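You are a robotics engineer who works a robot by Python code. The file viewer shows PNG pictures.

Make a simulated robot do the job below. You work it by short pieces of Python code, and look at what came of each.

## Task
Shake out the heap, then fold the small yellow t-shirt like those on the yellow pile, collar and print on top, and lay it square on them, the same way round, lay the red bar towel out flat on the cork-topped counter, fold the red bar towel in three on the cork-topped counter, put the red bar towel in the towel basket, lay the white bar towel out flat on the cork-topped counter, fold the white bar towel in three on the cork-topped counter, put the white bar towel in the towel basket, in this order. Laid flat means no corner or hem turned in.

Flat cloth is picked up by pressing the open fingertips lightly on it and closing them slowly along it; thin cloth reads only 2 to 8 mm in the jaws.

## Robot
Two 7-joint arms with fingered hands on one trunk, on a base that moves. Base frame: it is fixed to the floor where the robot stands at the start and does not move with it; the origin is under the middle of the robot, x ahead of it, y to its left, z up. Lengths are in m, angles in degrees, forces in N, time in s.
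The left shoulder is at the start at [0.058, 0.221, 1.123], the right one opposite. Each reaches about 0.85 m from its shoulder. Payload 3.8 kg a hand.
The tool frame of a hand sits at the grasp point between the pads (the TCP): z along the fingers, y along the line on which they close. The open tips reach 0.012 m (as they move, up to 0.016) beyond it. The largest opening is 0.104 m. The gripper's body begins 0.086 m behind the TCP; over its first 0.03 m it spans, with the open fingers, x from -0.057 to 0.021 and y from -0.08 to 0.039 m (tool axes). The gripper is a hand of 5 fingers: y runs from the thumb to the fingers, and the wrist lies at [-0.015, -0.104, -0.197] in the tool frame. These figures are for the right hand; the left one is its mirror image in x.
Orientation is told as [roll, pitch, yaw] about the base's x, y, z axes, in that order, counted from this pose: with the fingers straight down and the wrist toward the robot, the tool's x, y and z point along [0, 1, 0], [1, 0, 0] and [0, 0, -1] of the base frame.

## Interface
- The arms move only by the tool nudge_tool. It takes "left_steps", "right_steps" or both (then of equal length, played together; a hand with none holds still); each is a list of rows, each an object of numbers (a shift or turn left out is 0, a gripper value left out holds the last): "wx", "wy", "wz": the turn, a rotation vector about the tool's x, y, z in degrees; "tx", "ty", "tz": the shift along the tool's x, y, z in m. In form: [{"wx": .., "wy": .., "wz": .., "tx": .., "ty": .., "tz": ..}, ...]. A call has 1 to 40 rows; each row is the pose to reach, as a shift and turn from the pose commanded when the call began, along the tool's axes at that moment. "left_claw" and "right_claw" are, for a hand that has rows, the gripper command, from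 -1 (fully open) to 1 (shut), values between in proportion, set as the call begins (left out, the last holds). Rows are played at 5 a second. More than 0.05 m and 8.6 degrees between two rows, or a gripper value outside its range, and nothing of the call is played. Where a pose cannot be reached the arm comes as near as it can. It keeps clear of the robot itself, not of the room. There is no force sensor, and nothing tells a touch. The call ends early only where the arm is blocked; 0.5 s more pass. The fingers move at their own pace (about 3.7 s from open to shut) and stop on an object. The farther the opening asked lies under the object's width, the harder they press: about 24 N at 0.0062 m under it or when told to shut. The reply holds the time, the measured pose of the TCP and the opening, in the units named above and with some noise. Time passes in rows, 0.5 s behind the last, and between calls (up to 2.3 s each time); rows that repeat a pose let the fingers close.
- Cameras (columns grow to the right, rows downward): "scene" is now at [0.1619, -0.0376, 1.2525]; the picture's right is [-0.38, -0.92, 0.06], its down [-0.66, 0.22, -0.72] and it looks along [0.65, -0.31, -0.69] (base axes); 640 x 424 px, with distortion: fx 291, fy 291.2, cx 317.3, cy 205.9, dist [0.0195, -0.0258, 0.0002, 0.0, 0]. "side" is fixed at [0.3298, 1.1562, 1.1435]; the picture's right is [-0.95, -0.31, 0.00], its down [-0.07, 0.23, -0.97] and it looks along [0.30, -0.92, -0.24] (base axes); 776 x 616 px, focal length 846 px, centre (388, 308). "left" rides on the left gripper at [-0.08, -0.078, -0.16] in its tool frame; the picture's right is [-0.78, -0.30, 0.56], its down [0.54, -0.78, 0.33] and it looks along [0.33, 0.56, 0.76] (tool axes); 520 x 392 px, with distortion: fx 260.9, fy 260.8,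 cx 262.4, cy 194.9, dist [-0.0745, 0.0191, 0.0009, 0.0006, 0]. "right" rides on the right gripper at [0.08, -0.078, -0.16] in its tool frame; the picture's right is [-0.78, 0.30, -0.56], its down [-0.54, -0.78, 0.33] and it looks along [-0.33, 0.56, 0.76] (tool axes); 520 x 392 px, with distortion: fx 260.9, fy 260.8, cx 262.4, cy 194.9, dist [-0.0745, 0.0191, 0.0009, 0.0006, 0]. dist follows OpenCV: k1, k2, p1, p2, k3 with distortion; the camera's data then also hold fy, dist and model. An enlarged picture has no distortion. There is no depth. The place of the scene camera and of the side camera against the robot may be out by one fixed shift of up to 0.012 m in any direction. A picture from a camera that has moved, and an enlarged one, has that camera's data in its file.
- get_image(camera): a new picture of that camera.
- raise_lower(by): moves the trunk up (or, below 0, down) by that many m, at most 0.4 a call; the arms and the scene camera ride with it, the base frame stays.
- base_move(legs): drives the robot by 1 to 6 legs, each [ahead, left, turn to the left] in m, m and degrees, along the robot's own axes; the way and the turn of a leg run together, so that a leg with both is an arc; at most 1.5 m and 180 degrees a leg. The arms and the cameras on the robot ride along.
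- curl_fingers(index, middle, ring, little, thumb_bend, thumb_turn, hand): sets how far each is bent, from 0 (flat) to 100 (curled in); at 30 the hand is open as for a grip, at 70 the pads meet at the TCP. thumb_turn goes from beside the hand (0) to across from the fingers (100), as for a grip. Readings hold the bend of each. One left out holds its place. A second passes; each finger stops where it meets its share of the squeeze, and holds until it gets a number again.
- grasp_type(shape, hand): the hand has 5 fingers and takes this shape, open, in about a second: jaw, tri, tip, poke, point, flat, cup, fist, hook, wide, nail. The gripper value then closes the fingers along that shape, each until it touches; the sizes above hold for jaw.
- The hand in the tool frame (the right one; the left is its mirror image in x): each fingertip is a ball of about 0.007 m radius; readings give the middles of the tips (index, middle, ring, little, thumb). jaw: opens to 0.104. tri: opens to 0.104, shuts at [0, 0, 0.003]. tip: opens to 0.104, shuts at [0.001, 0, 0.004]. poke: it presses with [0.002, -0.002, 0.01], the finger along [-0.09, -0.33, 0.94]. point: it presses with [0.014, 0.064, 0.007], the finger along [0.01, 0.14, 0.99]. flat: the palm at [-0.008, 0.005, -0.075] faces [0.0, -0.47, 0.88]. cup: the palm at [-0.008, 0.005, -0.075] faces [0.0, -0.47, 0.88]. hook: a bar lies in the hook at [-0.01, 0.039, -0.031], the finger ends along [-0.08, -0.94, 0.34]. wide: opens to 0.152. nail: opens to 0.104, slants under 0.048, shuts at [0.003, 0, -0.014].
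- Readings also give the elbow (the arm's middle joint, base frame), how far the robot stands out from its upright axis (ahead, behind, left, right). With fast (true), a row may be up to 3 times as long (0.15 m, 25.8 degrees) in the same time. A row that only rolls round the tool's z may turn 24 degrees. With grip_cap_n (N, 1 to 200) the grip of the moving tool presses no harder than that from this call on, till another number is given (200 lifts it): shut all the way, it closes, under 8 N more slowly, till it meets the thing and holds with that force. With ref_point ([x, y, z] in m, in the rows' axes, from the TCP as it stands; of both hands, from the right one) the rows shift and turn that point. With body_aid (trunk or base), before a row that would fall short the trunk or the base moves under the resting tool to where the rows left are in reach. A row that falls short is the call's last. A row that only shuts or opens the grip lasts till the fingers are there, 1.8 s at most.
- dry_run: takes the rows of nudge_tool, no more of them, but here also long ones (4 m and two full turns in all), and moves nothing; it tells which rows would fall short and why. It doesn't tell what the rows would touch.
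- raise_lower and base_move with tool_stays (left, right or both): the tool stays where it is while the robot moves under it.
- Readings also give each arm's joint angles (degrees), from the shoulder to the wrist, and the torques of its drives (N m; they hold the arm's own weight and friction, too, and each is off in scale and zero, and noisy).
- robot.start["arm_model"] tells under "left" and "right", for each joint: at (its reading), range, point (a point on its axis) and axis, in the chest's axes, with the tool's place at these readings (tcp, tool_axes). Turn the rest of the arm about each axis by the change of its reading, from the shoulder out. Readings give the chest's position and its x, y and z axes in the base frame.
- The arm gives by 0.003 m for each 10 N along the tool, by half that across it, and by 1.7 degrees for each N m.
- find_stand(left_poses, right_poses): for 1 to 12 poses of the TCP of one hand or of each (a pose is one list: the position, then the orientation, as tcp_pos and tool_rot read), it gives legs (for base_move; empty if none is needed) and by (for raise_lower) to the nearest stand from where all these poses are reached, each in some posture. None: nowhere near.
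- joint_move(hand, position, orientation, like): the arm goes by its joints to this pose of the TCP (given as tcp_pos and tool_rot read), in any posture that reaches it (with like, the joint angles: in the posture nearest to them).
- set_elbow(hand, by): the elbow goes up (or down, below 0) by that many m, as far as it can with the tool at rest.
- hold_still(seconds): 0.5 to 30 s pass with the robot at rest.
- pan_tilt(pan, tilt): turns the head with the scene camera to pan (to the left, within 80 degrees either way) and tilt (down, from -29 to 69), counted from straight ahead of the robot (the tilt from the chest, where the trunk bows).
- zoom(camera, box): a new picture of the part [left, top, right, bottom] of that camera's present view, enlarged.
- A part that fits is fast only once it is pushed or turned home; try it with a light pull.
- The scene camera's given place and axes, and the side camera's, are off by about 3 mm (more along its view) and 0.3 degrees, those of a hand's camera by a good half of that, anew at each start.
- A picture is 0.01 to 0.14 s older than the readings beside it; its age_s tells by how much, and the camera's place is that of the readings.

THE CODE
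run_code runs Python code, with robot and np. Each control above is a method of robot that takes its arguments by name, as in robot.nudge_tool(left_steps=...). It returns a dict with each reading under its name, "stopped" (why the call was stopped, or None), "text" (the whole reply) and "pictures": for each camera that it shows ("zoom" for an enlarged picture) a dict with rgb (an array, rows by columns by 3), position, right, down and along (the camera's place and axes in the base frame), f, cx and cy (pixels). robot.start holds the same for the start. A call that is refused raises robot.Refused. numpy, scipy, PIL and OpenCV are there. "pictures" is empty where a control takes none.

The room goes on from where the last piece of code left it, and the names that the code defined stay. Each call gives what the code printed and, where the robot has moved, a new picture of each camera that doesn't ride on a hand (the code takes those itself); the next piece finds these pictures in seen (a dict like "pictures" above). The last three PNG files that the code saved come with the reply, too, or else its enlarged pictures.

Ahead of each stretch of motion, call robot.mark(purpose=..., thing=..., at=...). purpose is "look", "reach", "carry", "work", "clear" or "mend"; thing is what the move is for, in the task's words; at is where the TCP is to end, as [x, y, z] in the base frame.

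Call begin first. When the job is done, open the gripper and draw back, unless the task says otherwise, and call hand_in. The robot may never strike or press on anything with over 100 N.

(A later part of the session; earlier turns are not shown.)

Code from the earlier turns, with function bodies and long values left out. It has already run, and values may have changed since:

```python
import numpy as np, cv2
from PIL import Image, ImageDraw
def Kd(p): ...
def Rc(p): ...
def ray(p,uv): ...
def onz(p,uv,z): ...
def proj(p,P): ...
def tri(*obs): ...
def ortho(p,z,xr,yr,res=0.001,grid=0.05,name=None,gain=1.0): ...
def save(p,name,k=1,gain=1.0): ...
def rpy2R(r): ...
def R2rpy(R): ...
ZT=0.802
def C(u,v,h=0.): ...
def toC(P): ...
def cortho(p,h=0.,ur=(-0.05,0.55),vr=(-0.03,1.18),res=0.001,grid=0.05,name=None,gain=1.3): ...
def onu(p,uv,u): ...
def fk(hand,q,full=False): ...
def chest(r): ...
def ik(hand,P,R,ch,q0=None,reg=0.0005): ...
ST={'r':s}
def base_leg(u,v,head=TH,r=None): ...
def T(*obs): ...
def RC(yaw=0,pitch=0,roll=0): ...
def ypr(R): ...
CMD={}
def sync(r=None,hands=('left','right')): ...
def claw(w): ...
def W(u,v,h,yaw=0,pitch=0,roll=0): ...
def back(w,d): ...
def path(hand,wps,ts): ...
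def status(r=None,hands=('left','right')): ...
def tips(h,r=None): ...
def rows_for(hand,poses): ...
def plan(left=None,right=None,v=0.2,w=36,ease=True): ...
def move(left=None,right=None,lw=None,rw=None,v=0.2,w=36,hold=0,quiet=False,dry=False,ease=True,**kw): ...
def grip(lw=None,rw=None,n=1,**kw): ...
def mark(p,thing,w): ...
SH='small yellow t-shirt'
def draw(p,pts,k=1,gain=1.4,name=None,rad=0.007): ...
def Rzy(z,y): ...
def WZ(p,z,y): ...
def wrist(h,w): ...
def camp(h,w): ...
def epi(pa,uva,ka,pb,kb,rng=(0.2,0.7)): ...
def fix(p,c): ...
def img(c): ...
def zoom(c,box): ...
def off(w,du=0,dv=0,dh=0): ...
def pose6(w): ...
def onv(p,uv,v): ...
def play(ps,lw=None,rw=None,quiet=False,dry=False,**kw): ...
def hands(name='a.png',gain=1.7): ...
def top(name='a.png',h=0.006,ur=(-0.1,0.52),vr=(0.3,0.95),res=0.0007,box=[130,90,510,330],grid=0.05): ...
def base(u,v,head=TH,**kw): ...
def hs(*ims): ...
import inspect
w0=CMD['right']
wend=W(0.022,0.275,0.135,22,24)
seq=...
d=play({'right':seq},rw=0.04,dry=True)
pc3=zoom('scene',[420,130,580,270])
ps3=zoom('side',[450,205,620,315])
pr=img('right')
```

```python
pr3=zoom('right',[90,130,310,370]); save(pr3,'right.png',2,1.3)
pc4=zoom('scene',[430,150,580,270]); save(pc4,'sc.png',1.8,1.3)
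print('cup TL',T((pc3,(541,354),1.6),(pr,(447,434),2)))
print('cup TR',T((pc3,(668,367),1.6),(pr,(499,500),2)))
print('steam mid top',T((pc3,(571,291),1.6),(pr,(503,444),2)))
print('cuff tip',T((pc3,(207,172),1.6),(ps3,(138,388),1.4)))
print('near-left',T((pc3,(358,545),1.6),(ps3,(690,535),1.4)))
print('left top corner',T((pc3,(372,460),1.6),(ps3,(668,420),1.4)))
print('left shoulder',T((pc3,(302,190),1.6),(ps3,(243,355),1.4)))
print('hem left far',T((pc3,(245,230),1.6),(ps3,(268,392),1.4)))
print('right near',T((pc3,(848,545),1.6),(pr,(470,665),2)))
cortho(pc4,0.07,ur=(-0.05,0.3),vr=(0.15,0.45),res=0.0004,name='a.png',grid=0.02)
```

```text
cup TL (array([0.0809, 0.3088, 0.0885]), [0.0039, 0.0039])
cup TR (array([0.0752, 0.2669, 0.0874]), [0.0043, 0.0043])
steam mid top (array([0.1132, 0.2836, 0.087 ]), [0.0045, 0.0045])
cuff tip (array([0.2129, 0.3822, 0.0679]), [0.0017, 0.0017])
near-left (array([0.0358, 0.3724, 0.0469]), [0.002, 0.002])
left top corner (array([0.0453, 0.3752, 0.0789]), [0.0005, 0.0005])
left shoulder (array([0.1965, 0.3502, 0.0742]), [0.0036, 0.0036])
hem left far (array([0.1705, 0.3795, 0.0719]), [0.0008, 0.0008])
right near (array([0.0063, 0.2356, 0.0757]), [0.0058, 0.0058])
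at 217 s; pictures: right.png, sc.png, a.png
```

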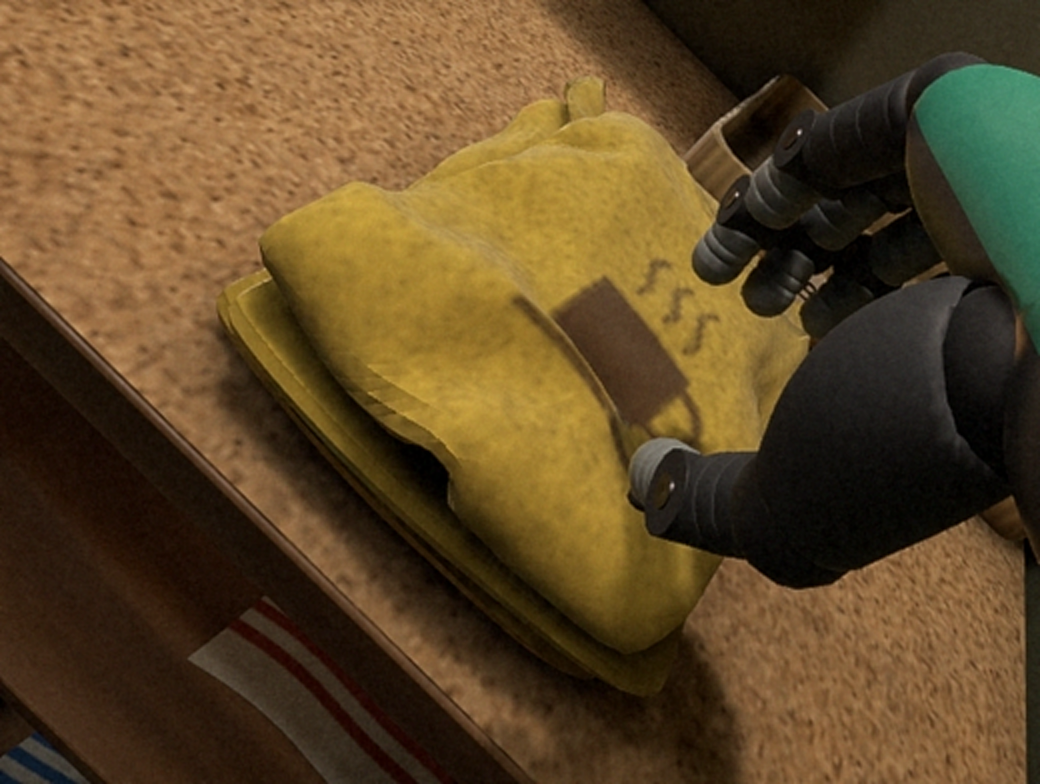

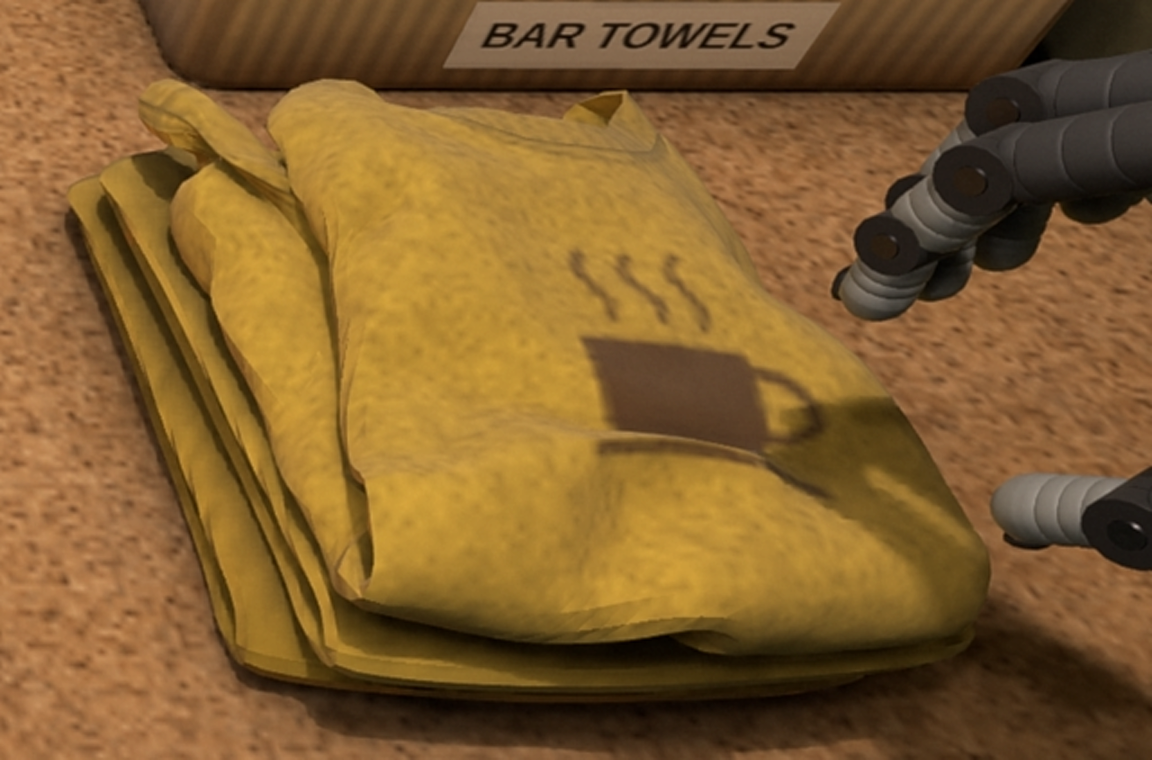

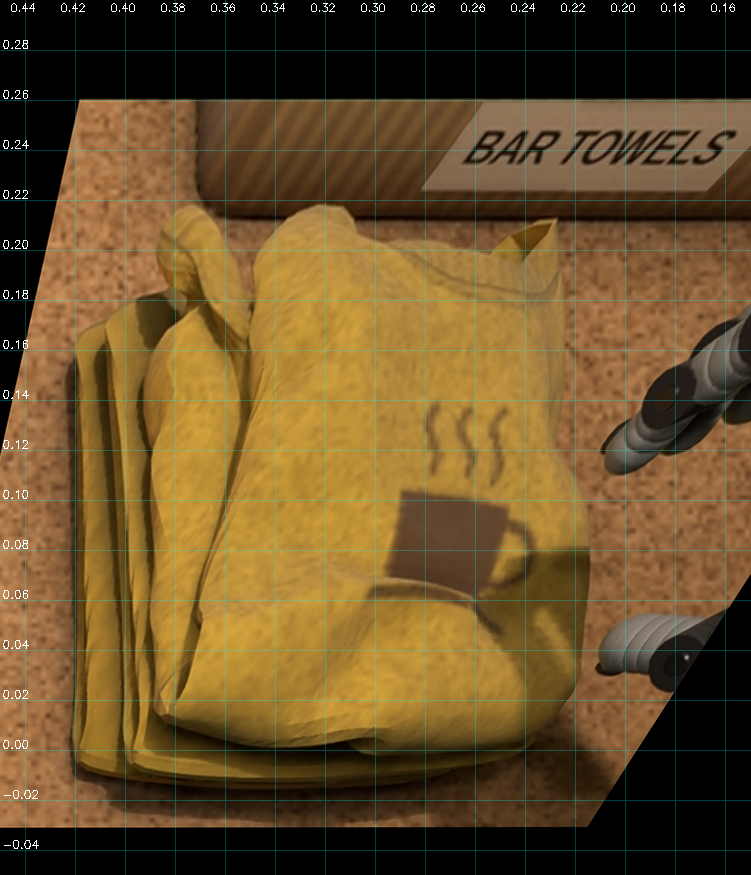

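```python
cortho(pr3,0.06,ur=(-0.05,0.3),vr=(0.13,0.45),res=0.0004,name='a.png',grid=0.02,gain=1.3)
print(toC(pr3['position']))
```

```text
[-0.1323  0.2983  0.2492]
at 217 s; pictures: a.png
```

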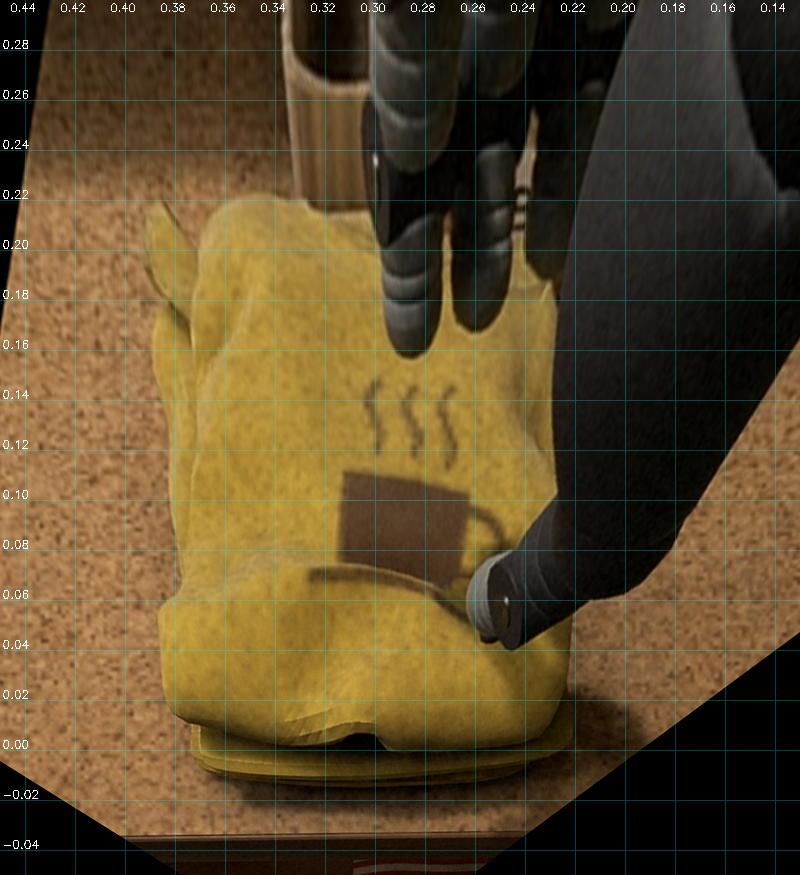

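```python
mark('reach',SH,W(0.115,0.298,0.045,4,26))
r=robot.grasp_type(shape='flat',hand='right'); ST['r']=r
tp=tips('right'); P,R=CMD['right']
tt=np.array([R.T@(C(*t)-P) for t in tp]); print(tt.round(3))
for pitch in (22,24,26,28):
    w=W(0.115,0.298,0.0,4,pitch)
    print(pitch,np.array([toC(w[0]+w[1]@t) for t in list(tt)+[np.array([-0.008,0.005,-0.075])]]).round(3).tolist())
```

```text
[[ 0.01   0.092 -0.018]
 [-0.011  0.104 -0.016]
 [-0.032  0.095 -0.018]
 [-0.054  0.072 -0.031]
 [ 0.045  0.054 -0.045]]
22 [[0.193, 0.314, 0.051], [0.206, 0.294, 0.053], [0.198, 0.272, 0.052], [0.174, 0.248, 0.056], [0.145, 0.345, 0.062], [0.092, 0.288, 0.071]]
24 [[0.191, 0.313, 0.054], [0.204, 0.294, 0.056], [0.196, 0.272, 0.055], [0.172, 0.248, 0.057], [0.143, 0.345, 0.063], [0.09, 0.288, 0.07]]
26 [[0.189, 0.313, 0.057], [0.202, 0.293, 0.06], [0.194, 0.272, 0.058], [0.17, 0.248, 0.059], [0.141, 0.344, 0.064], [0.087, 0.288, 0.07]]
28 [[0.187, 0.313, 0.059], [0.2, 0.293, 0.063], [0.192, 0.271, 0.06], [0.168, 0.247, 0.061], [0.138, 0.344, 0.065], [0.085, 0.288, 0.069]]
at 218 s; pictures: scene, side
```

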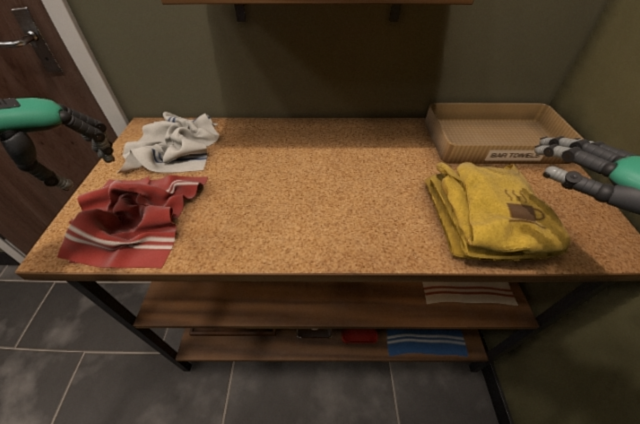

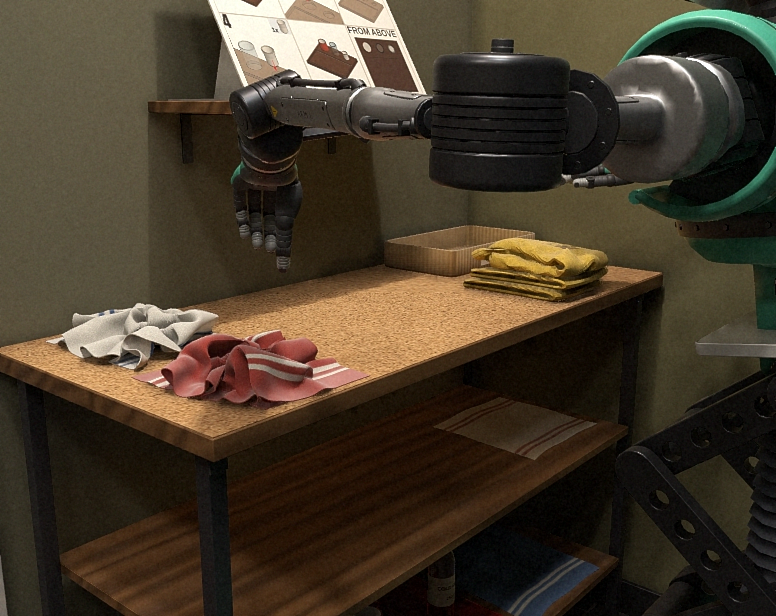

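```python
mark('work',SH,W(0.118,0.300,0.008,8,27))
pathR=[W(0.085,0.282,0.085,8,26),W(0.116,0.286,0.038,1,27),W(0.118,0.293,0.018,4,27),W(0.118,0.300,0.008,8,27)]
d=move(right=pathR,v=[0.2,0.15,0.06,0.04],dry=True); print(d['text'][:100])
assert 'every row' in d['text']
r=move(right=pathR,v=[0.2,0.15,0.06,0.04])
ps4=zoom('side',[450,205,640,325]); save(ps4,'side0.png',1.2,1.4)
print(tips('right'))
wend=W(0.10,0.30,0.085,8,25)
mark('clear',SH,wend)
r=move(right=[W(0.117,0.300,0.04,8,27),wend],v=0.15)
pc3=zoom('scene',[420,130,580,270]); save(pc3,'sc.png',1.6,1.3)
ps3=zoom('side',[450,205,620,315]); save(ps3,'side.png',1.4,1.4)
```

```text
dry 9 rows: every row is in reach
right 
every row is in reach
right fingertips at the last pose, as now bent (base frame): [[0.61, -0.411, 0
t 220.2
right tcp [0.1192 0.3    0.0067] ypr [ 7.9 27.  -0.2] err [ 1.1 -0.4 -1.3] open 0.0959 elb [-0.28  0.12  0.34] q [-49, 105, 21, 115, -26, -29, 122]
[[0.1914 0.3223 0.0721]
 [0.2049 0.3012 0.0733]
 [0.1989 0.2784 0.0727]
 [0.1778 0.253  0.0739]
 [0.1422 0.3439 0.0749]]
t 221.7
right tcp [0.102  0.3    0.0837] ypr [ 8.  25.1 -0.1] err [ 1.8 -0.8 -1.3] open 0.0959 elb [-0.32  0.12  0.38] q [-2, 105, -14, 125, 0, -24, 101]
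at 222 s; pictures: scene, side, side0.png, sc.png, side.png
```

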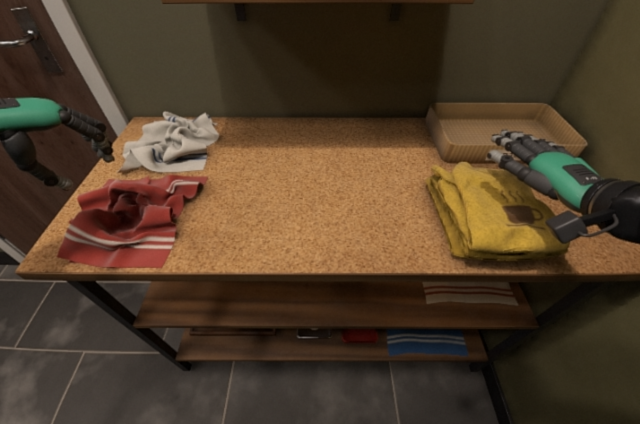

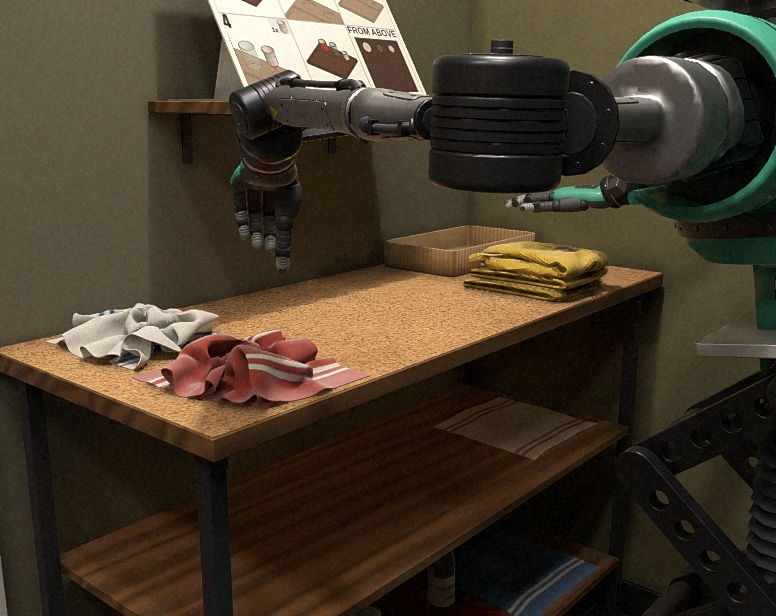

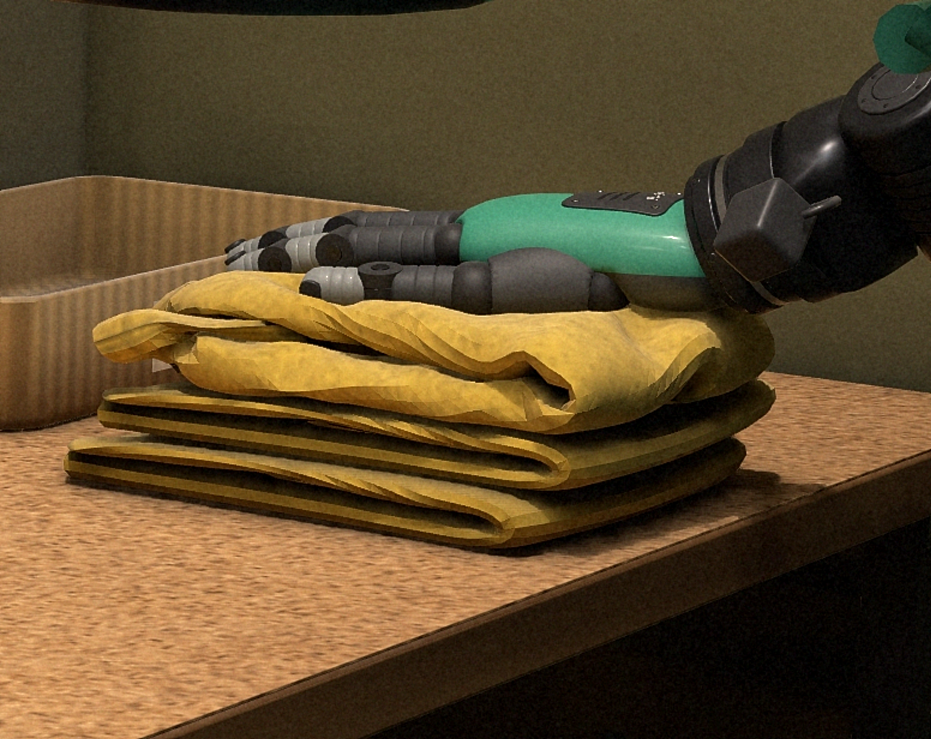

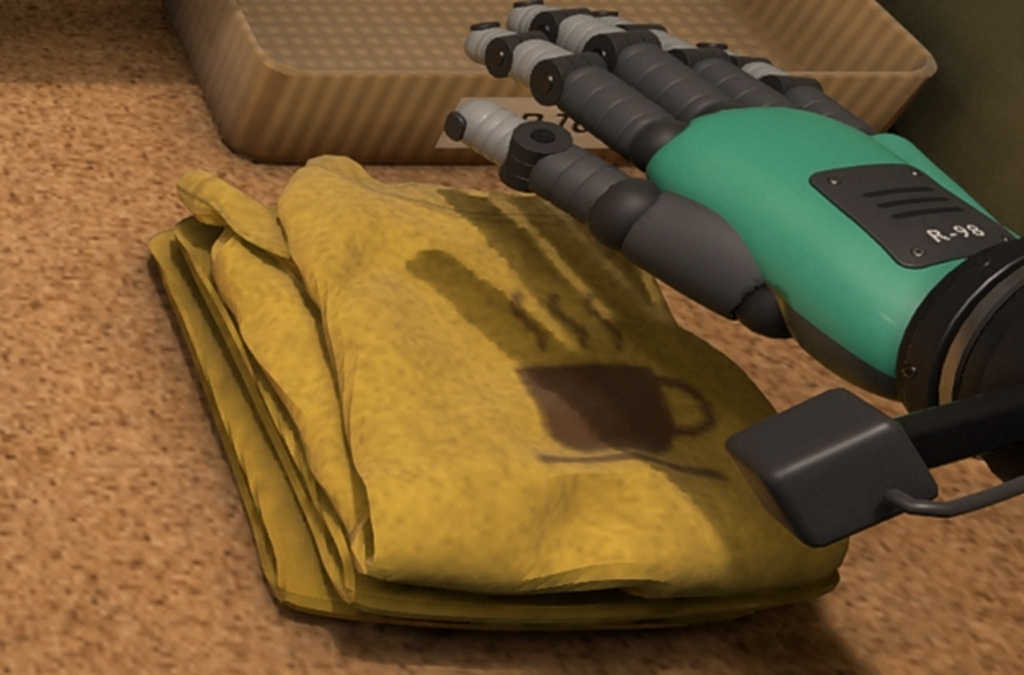

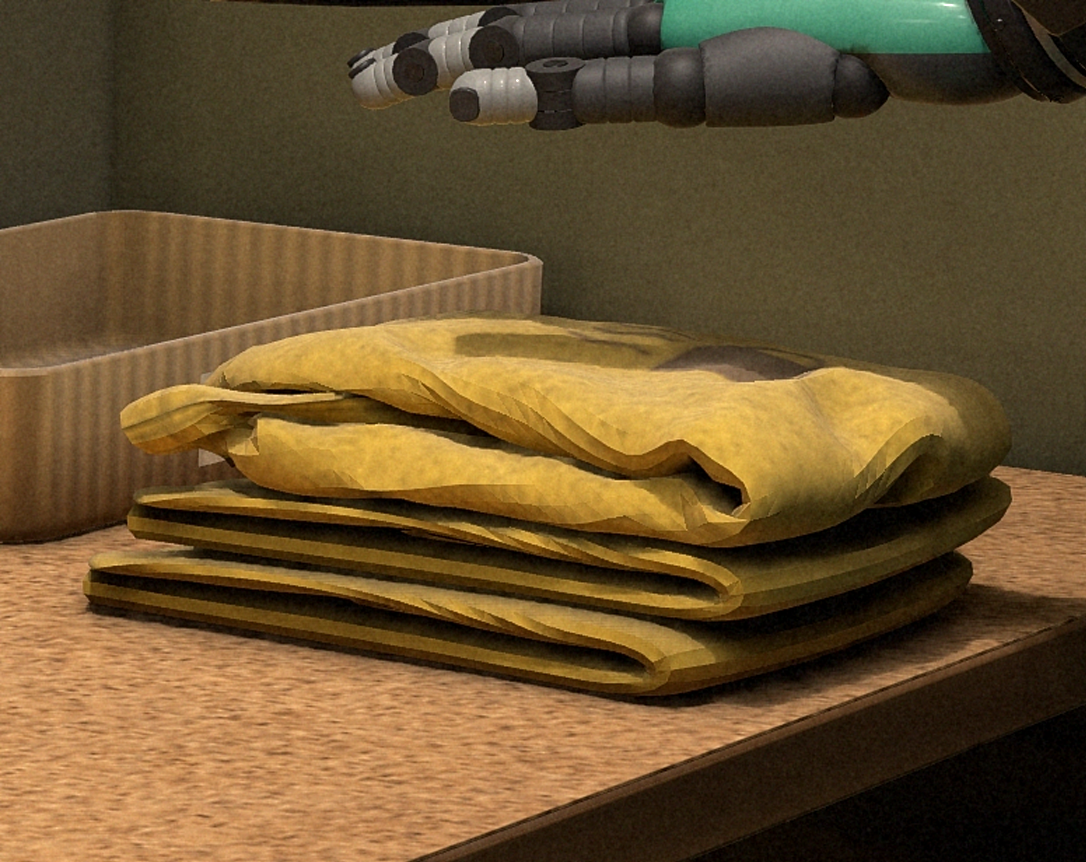

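```python
pcr=zoom('scene',[45,160,225,280]); save(pcr,'sc.png',1.7,1.3)
psr=zoom('side',[120,300,380,430]); save(psr,'side.png',1.5,1.3)
pl=img('left'); save(pl,'left.png',2,1.2)
```

```text
at 222 s; pictures: sc.png, side.png, left.png
```

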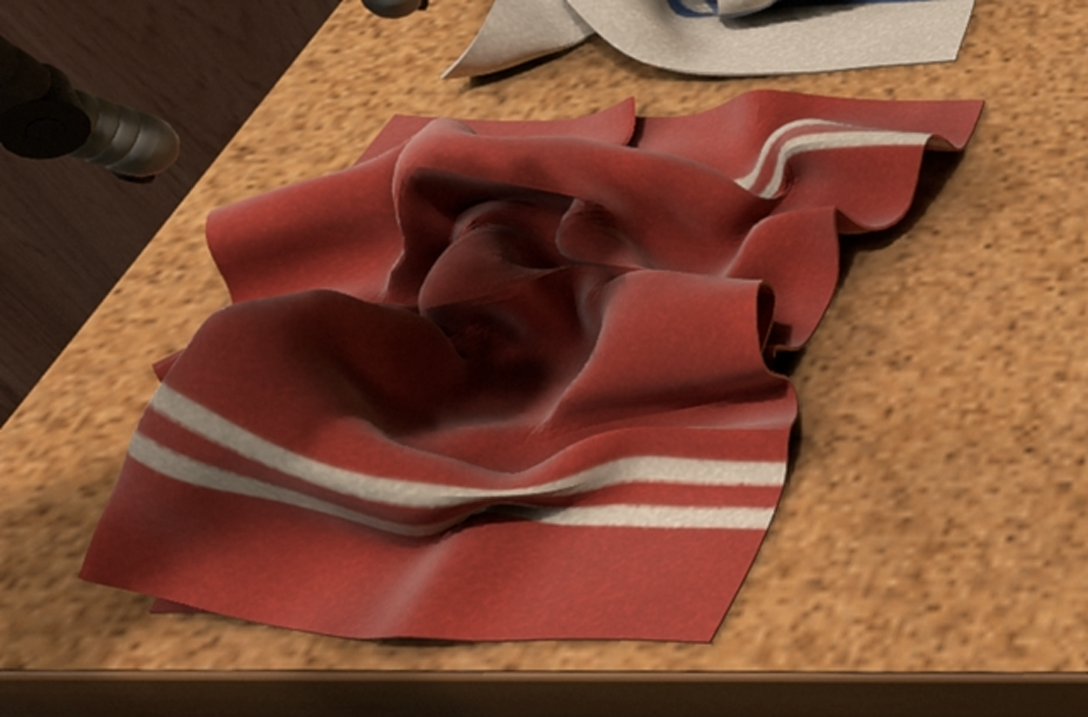

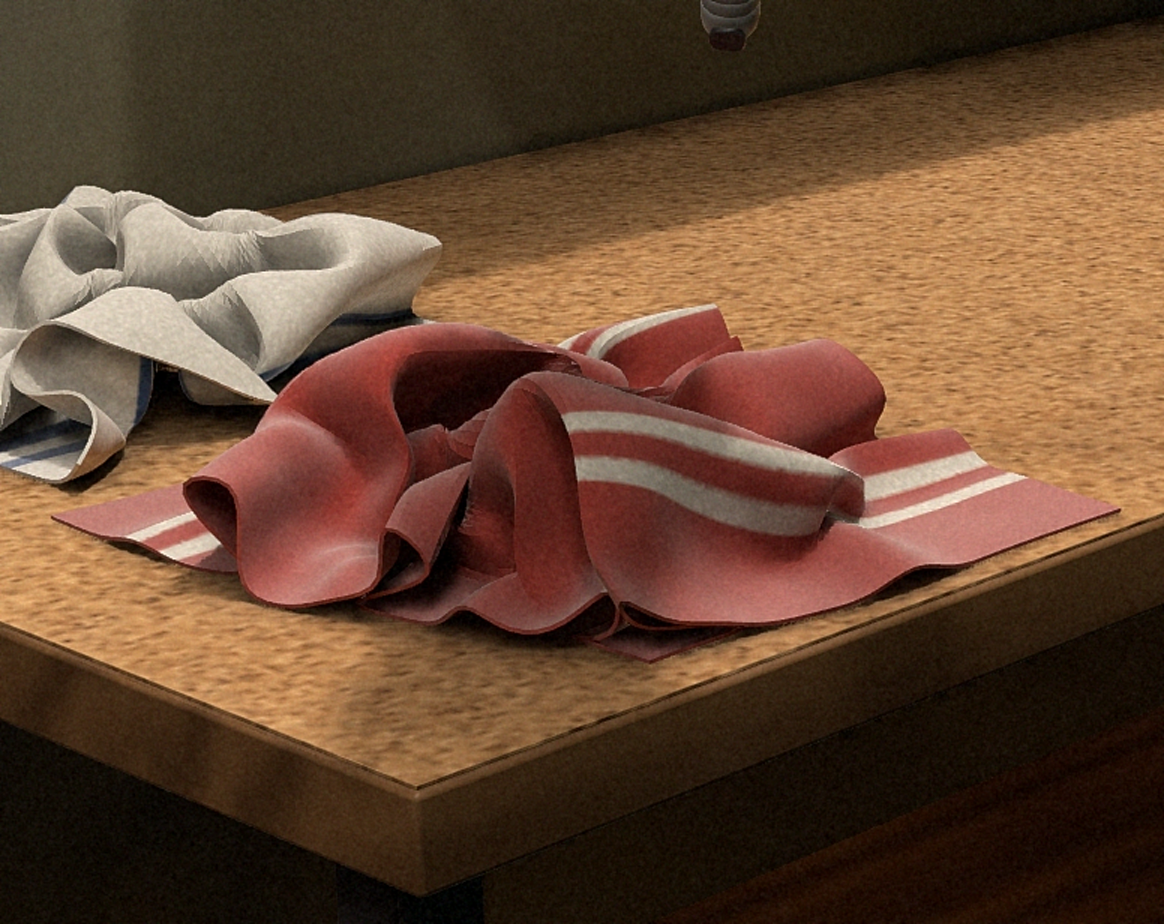

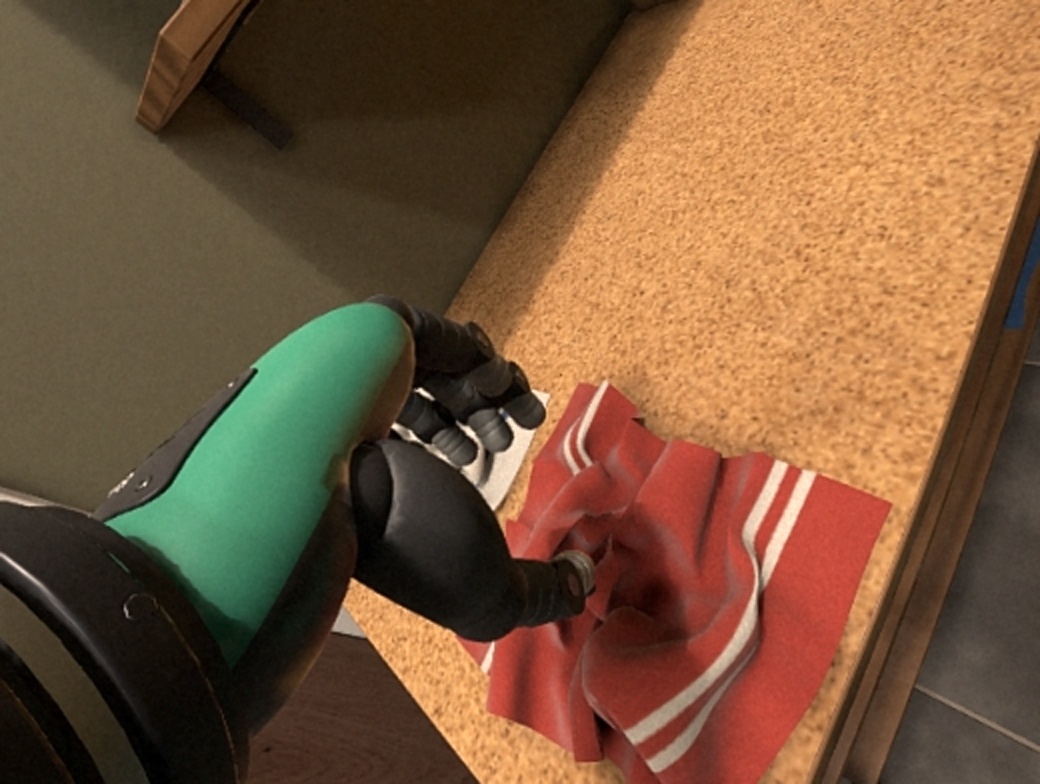

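```python
print('FR',T((pcr,(712,642),1.7),(psr,(1120,510),1.5)),T((pl,(891,505),2),(psr,(1120,510),1.5)))
print('FL under',T((pcr,(150,612),1.7),(psr,(650,661),1.5)))
print('fold tip',T((pcr,(80,577),1.7),(psr,(617,603),1.5)))
print('far left',T((pcr,(395,116),1.7),(psr,(52,517),1.5)))
print('far right',toC(onz(pcr,(984/1.7,101/1.7),ZT+0.002)))
print('stripe R near outer',T((pcr,(768,529),1.7),(psr,(1027,477),1.5)))
print('stripe R near inner',T((pcr,(787,463),1.7),(psr,(973,450),1.5)))
print('stripe L top',T((pcr,(160,385),1.7),(psr,(563,413),1.5)))
print('far pleat tip',toC(onz(pcr,(633/1.7,97/1.7),ZT+0.015)))
psr2=zoom('side',[230,360,330,420]); save(psr2,'side.png',1.5,1.6)
cortho(pcr,0.004,ur=(-0.05,0.3),vr=(0.8,1.2),res=0.0004,name='a.png',grid=0.02)
```

```text
FR (array([0.0093, 0.8931, 0.0038]), [0.0018, 0.0018]) (array([0.0065, 0.888 , 0.0021]), [0.0041, 0.0041])
FL under (array([0.0183, 1.0611, 0.0042]), [0.0023, 0.0023])
fold tip (array([0.0191, 1.0704, 0.022 ]), [0.0022, 0.0022])
far left (array([0.235 , 1.0941, 0.0037]), [0.002, 0.002])
far right [0.2485 0.8759 0.002 ]
stripe R near outer (array([0.0484, 0.8898, 0.0045]), [0.0015, 0.0015])
stripe R near inner (array([0.0702, 0.8898, 0.0084]), [0.0016, 0.0016])
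stripe L top (array([0.0615, 1.0497, 0.058 ]), [0.0014, 0.0014])
far pleat tip [0.236  1.0005 0.015 ]
at 222 s; pictures: side.png, a.png
```

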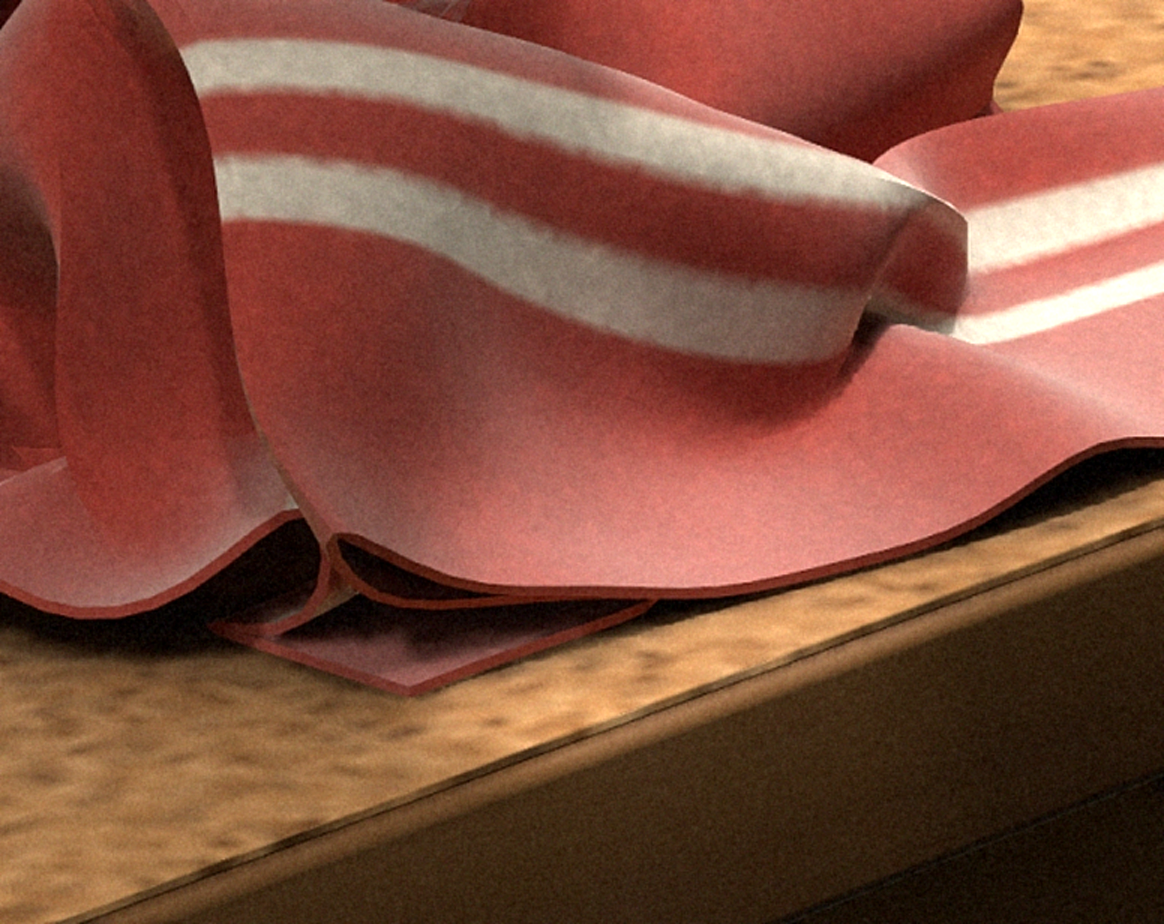

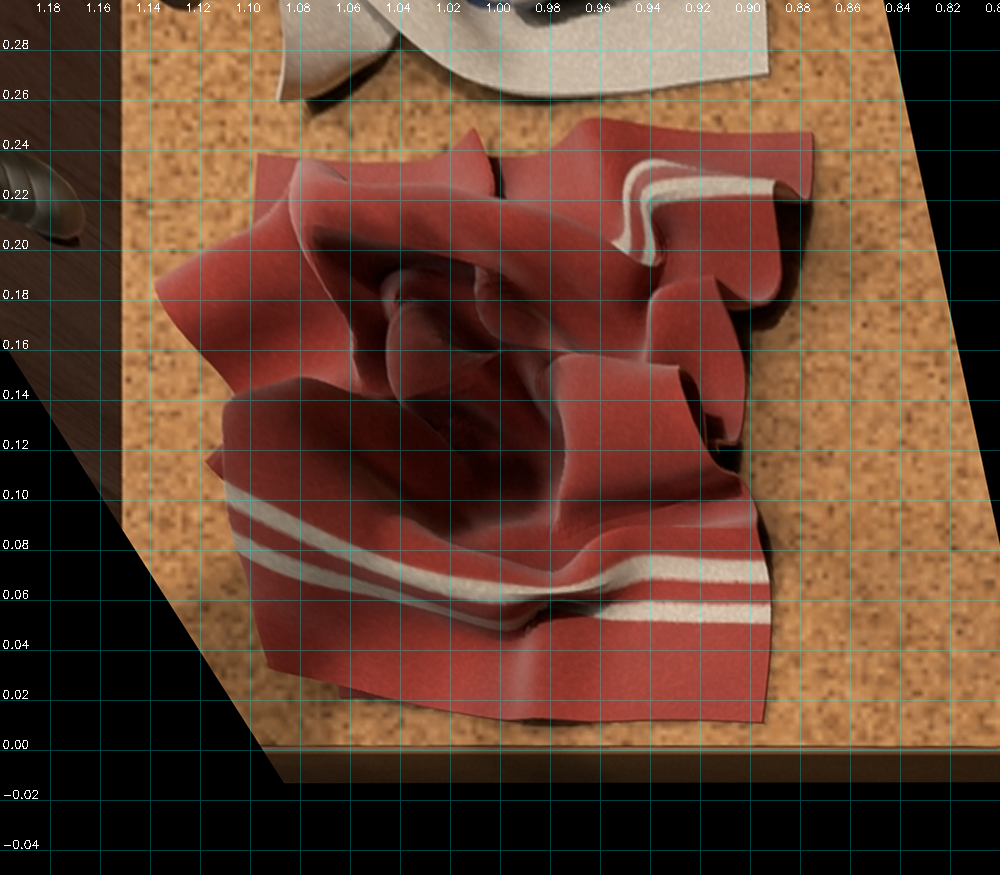

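```python
RT='red bar towel'; WT='white bar towel'
mark('reach',RT,W(0.232,0.895,0.07,8,2))
pathR=[W(0.105,0.40,0.135,8,20),W(0.125,0.66,0.15,8,6)]
pathL=[W(0.10,0.94,0.16,-28,8),W(0.13,0.915,0.15,-12,4)]
d=move(left=pathL,right=pathR,v=0.22,dry=True); print(d['text'][:150])
assert 'every row' in d['text']
r=move(left=pathL,right=pathR,v=0.22)
pc3=zoom('scene',[420,130,580,270]); save(pc3,'sc.png',1.6,1.3)
r=robot.grasp_type(shape='jaw',hand='right'); ST['r']=r
print(toC(np.zeros(3)), {k:v for k,v in r.items() if 'stand' in k or 'out' in k})
```

```text
dry 10 rows: every row is in reach
left 
every row is in reach
left fingertips at the last pose, as now bent (base frame): [[0.811, 0.135, 0.949], [0.821, 0.149, 0.949], [0.831, 0.163, 0.953]
t 225.4
left tcp [0.1316 0.9148 0.1485] ypr [-12.2   3.8  -0.1] err [ 1.4 -0.8 -1.5] open 0.0497 elb [-0.26  1.12  0.3 ] q [80, 75, -66, 111, 70, -60, 27]
right tcp [0.1268 0.6597 0.1491] ypr [ 8.   5.9 -0.1] err [ 1.6 -1.  -0.9] open 0.0959 elb [-0.11  0.36  0.18] q [66, 12, -53, 103, 22, -97, 50]
[-0.5323  0.4606 -0.802 ] {'stands out': [0.63, 0.37, 0.57, 0.33]}
at 226 s; pictures: scene, side, sc.png
```

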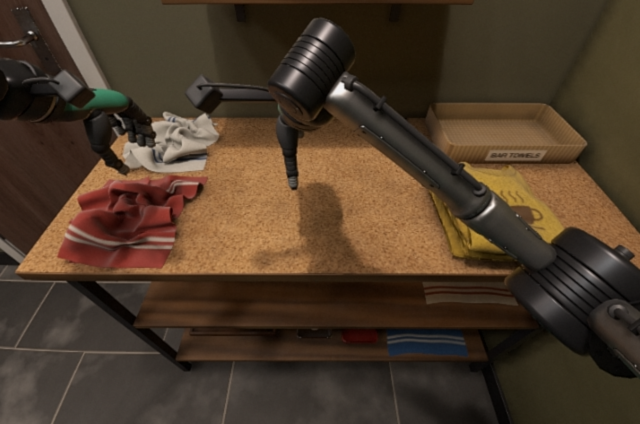

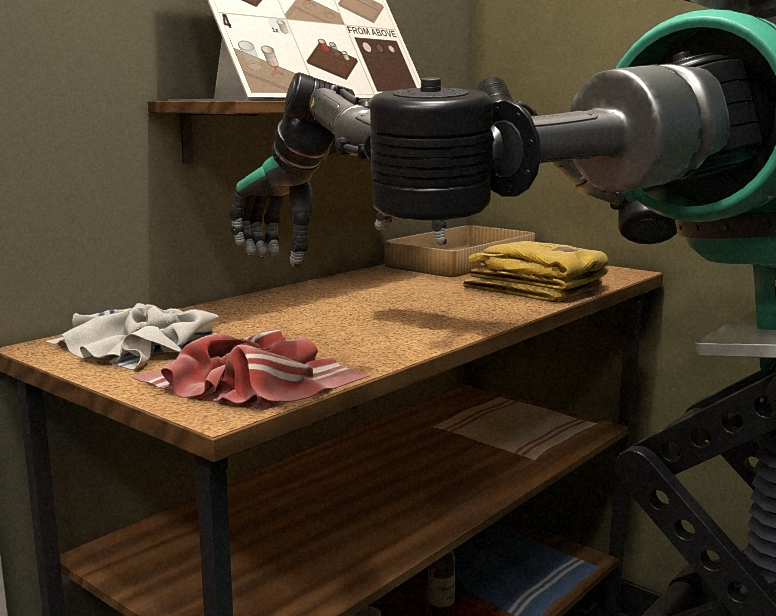

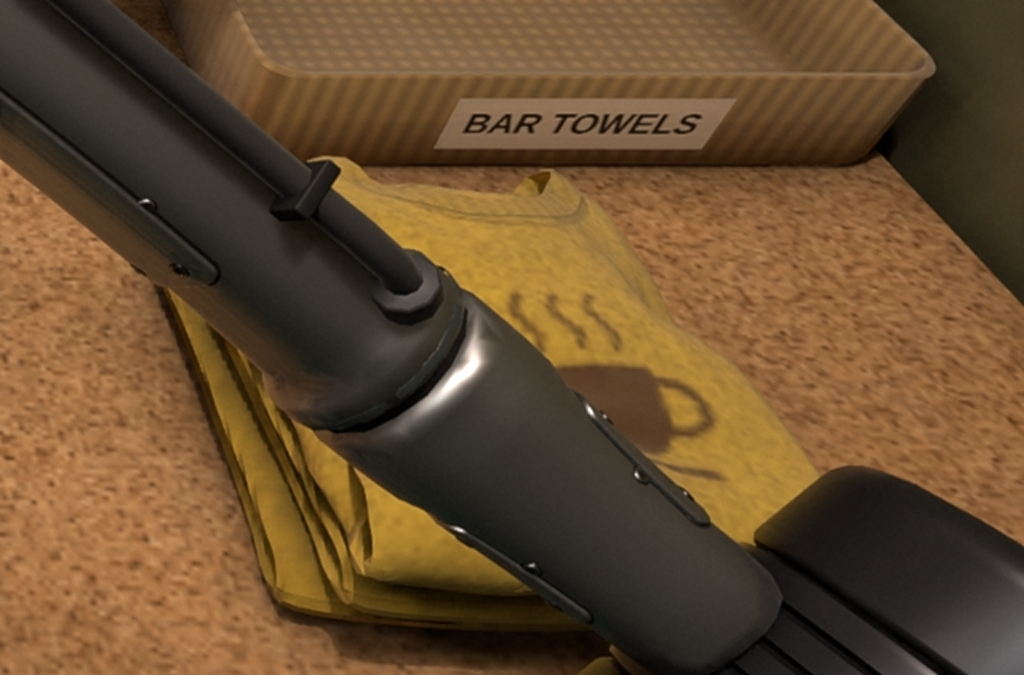

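```python
r=base(-0.365,0.79)
pl=img('left'); pr=img('right')
save(np.hstack([pl['rgb'],pr['rgb']]),'a.png',1.5,1.2)
```

```text
leg [0.0575, 0.1677, -0.2] stopped None base [-0.3649  0.7922] -23.2
left tcp [0.1868 1.0808 0.1505] ypr [-12.4   3.8   0. ] err [0. 0. 0.] open 0.0497 elb [-0.21  1.29  0.3 ] q [80, 75, -66, 111, 70, -60, 27]
right tcp [0.1817 0.8258 0.15  ] ypr [7.8 6.  0. ] err [0. 0. 0.] open 0.0984 elb [-0.06  0.53  0.18] q [66, 12, -53, 103, 22, -97, 50]
at 228 s; pictures: scene, side, a.png
```

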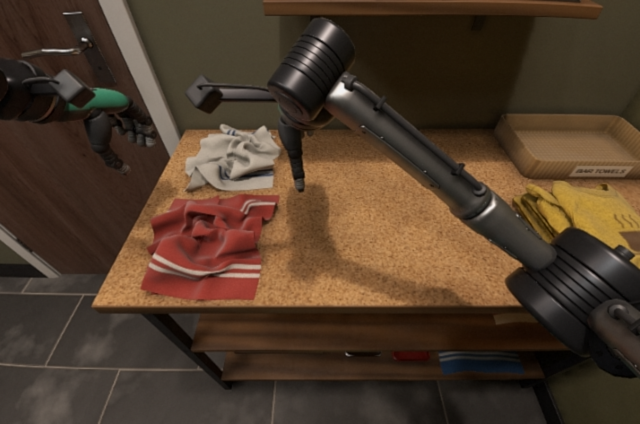

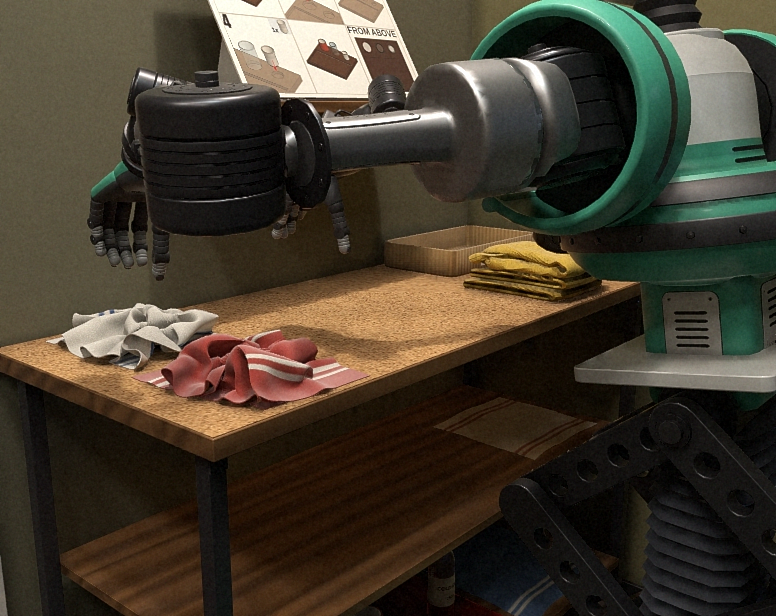

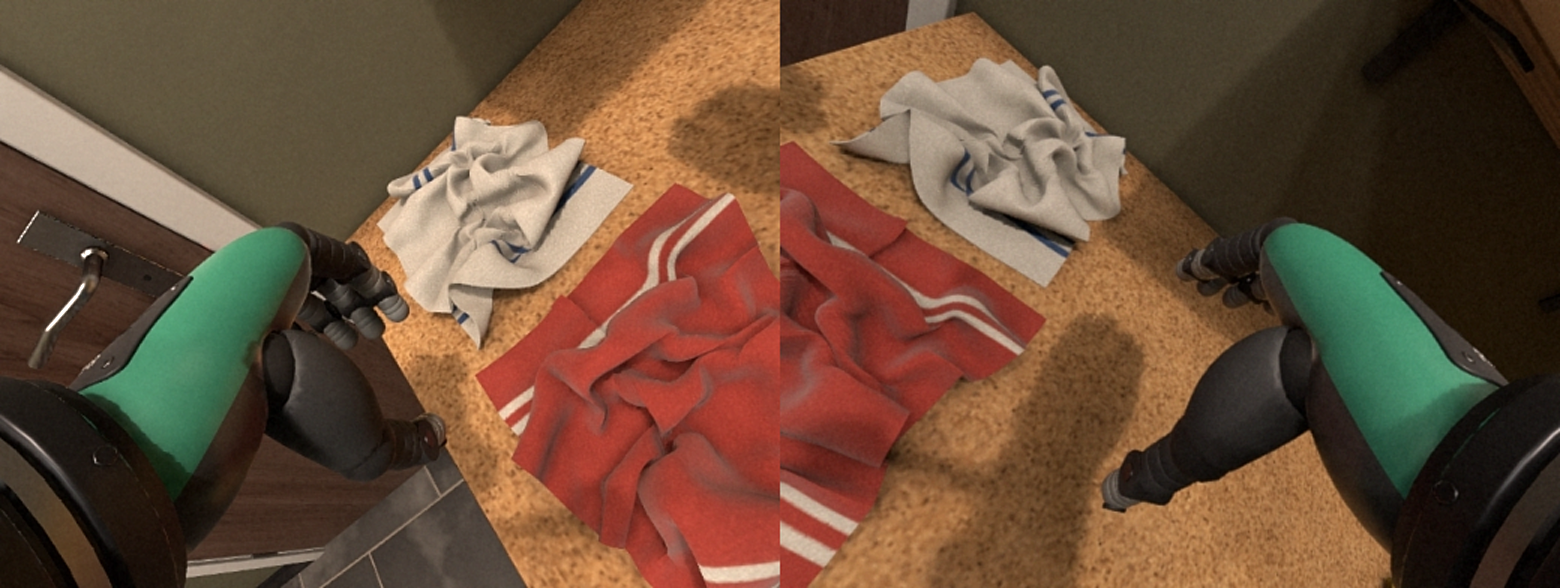

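```python
zl=zoom('left',[240,60,520,330]); zr=zoom('right',[0,0,280,280])
a=cortho(zl,0.003,ur=(0.12,0.34),vr=(0.84,1.14),res=0.0004,grid=0.02,gain=1.2)
b=cortho(zr,0.003,ur=(0.12,0.34),vr=(0.84,1.14),res=0.0004,grid=0.02,gain=1.2)
Image.fromarray(np.hstack([a,b])).save('a.png')
save(np.hstack([zoom('left',[240,60,440,240])['rgb'],zoom('right',[20,20,250,200])['rgb']]),'b.png',1.5,1.2)
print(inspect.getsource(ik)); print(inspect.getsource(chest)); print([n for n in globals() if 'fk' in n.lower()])
```

```text
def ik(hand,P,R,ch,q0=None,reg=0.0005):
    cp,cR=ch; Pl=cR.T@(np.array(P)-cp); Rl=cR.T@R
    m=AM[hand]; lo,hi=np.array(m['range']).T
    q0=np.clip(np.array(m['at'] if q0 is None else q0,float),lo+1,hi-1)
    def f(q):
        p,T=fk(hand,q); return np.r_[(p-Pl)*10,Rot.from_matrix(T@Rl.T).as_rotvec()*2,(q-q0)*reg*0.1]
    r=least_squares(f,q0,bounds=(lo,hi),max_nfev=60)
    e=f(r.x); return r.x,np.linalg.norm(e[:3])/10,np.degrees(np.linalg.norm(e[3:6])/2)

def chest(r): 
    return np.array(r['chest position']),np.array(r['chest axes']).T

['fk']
at 228 s; pictures: a.png, b.png
```

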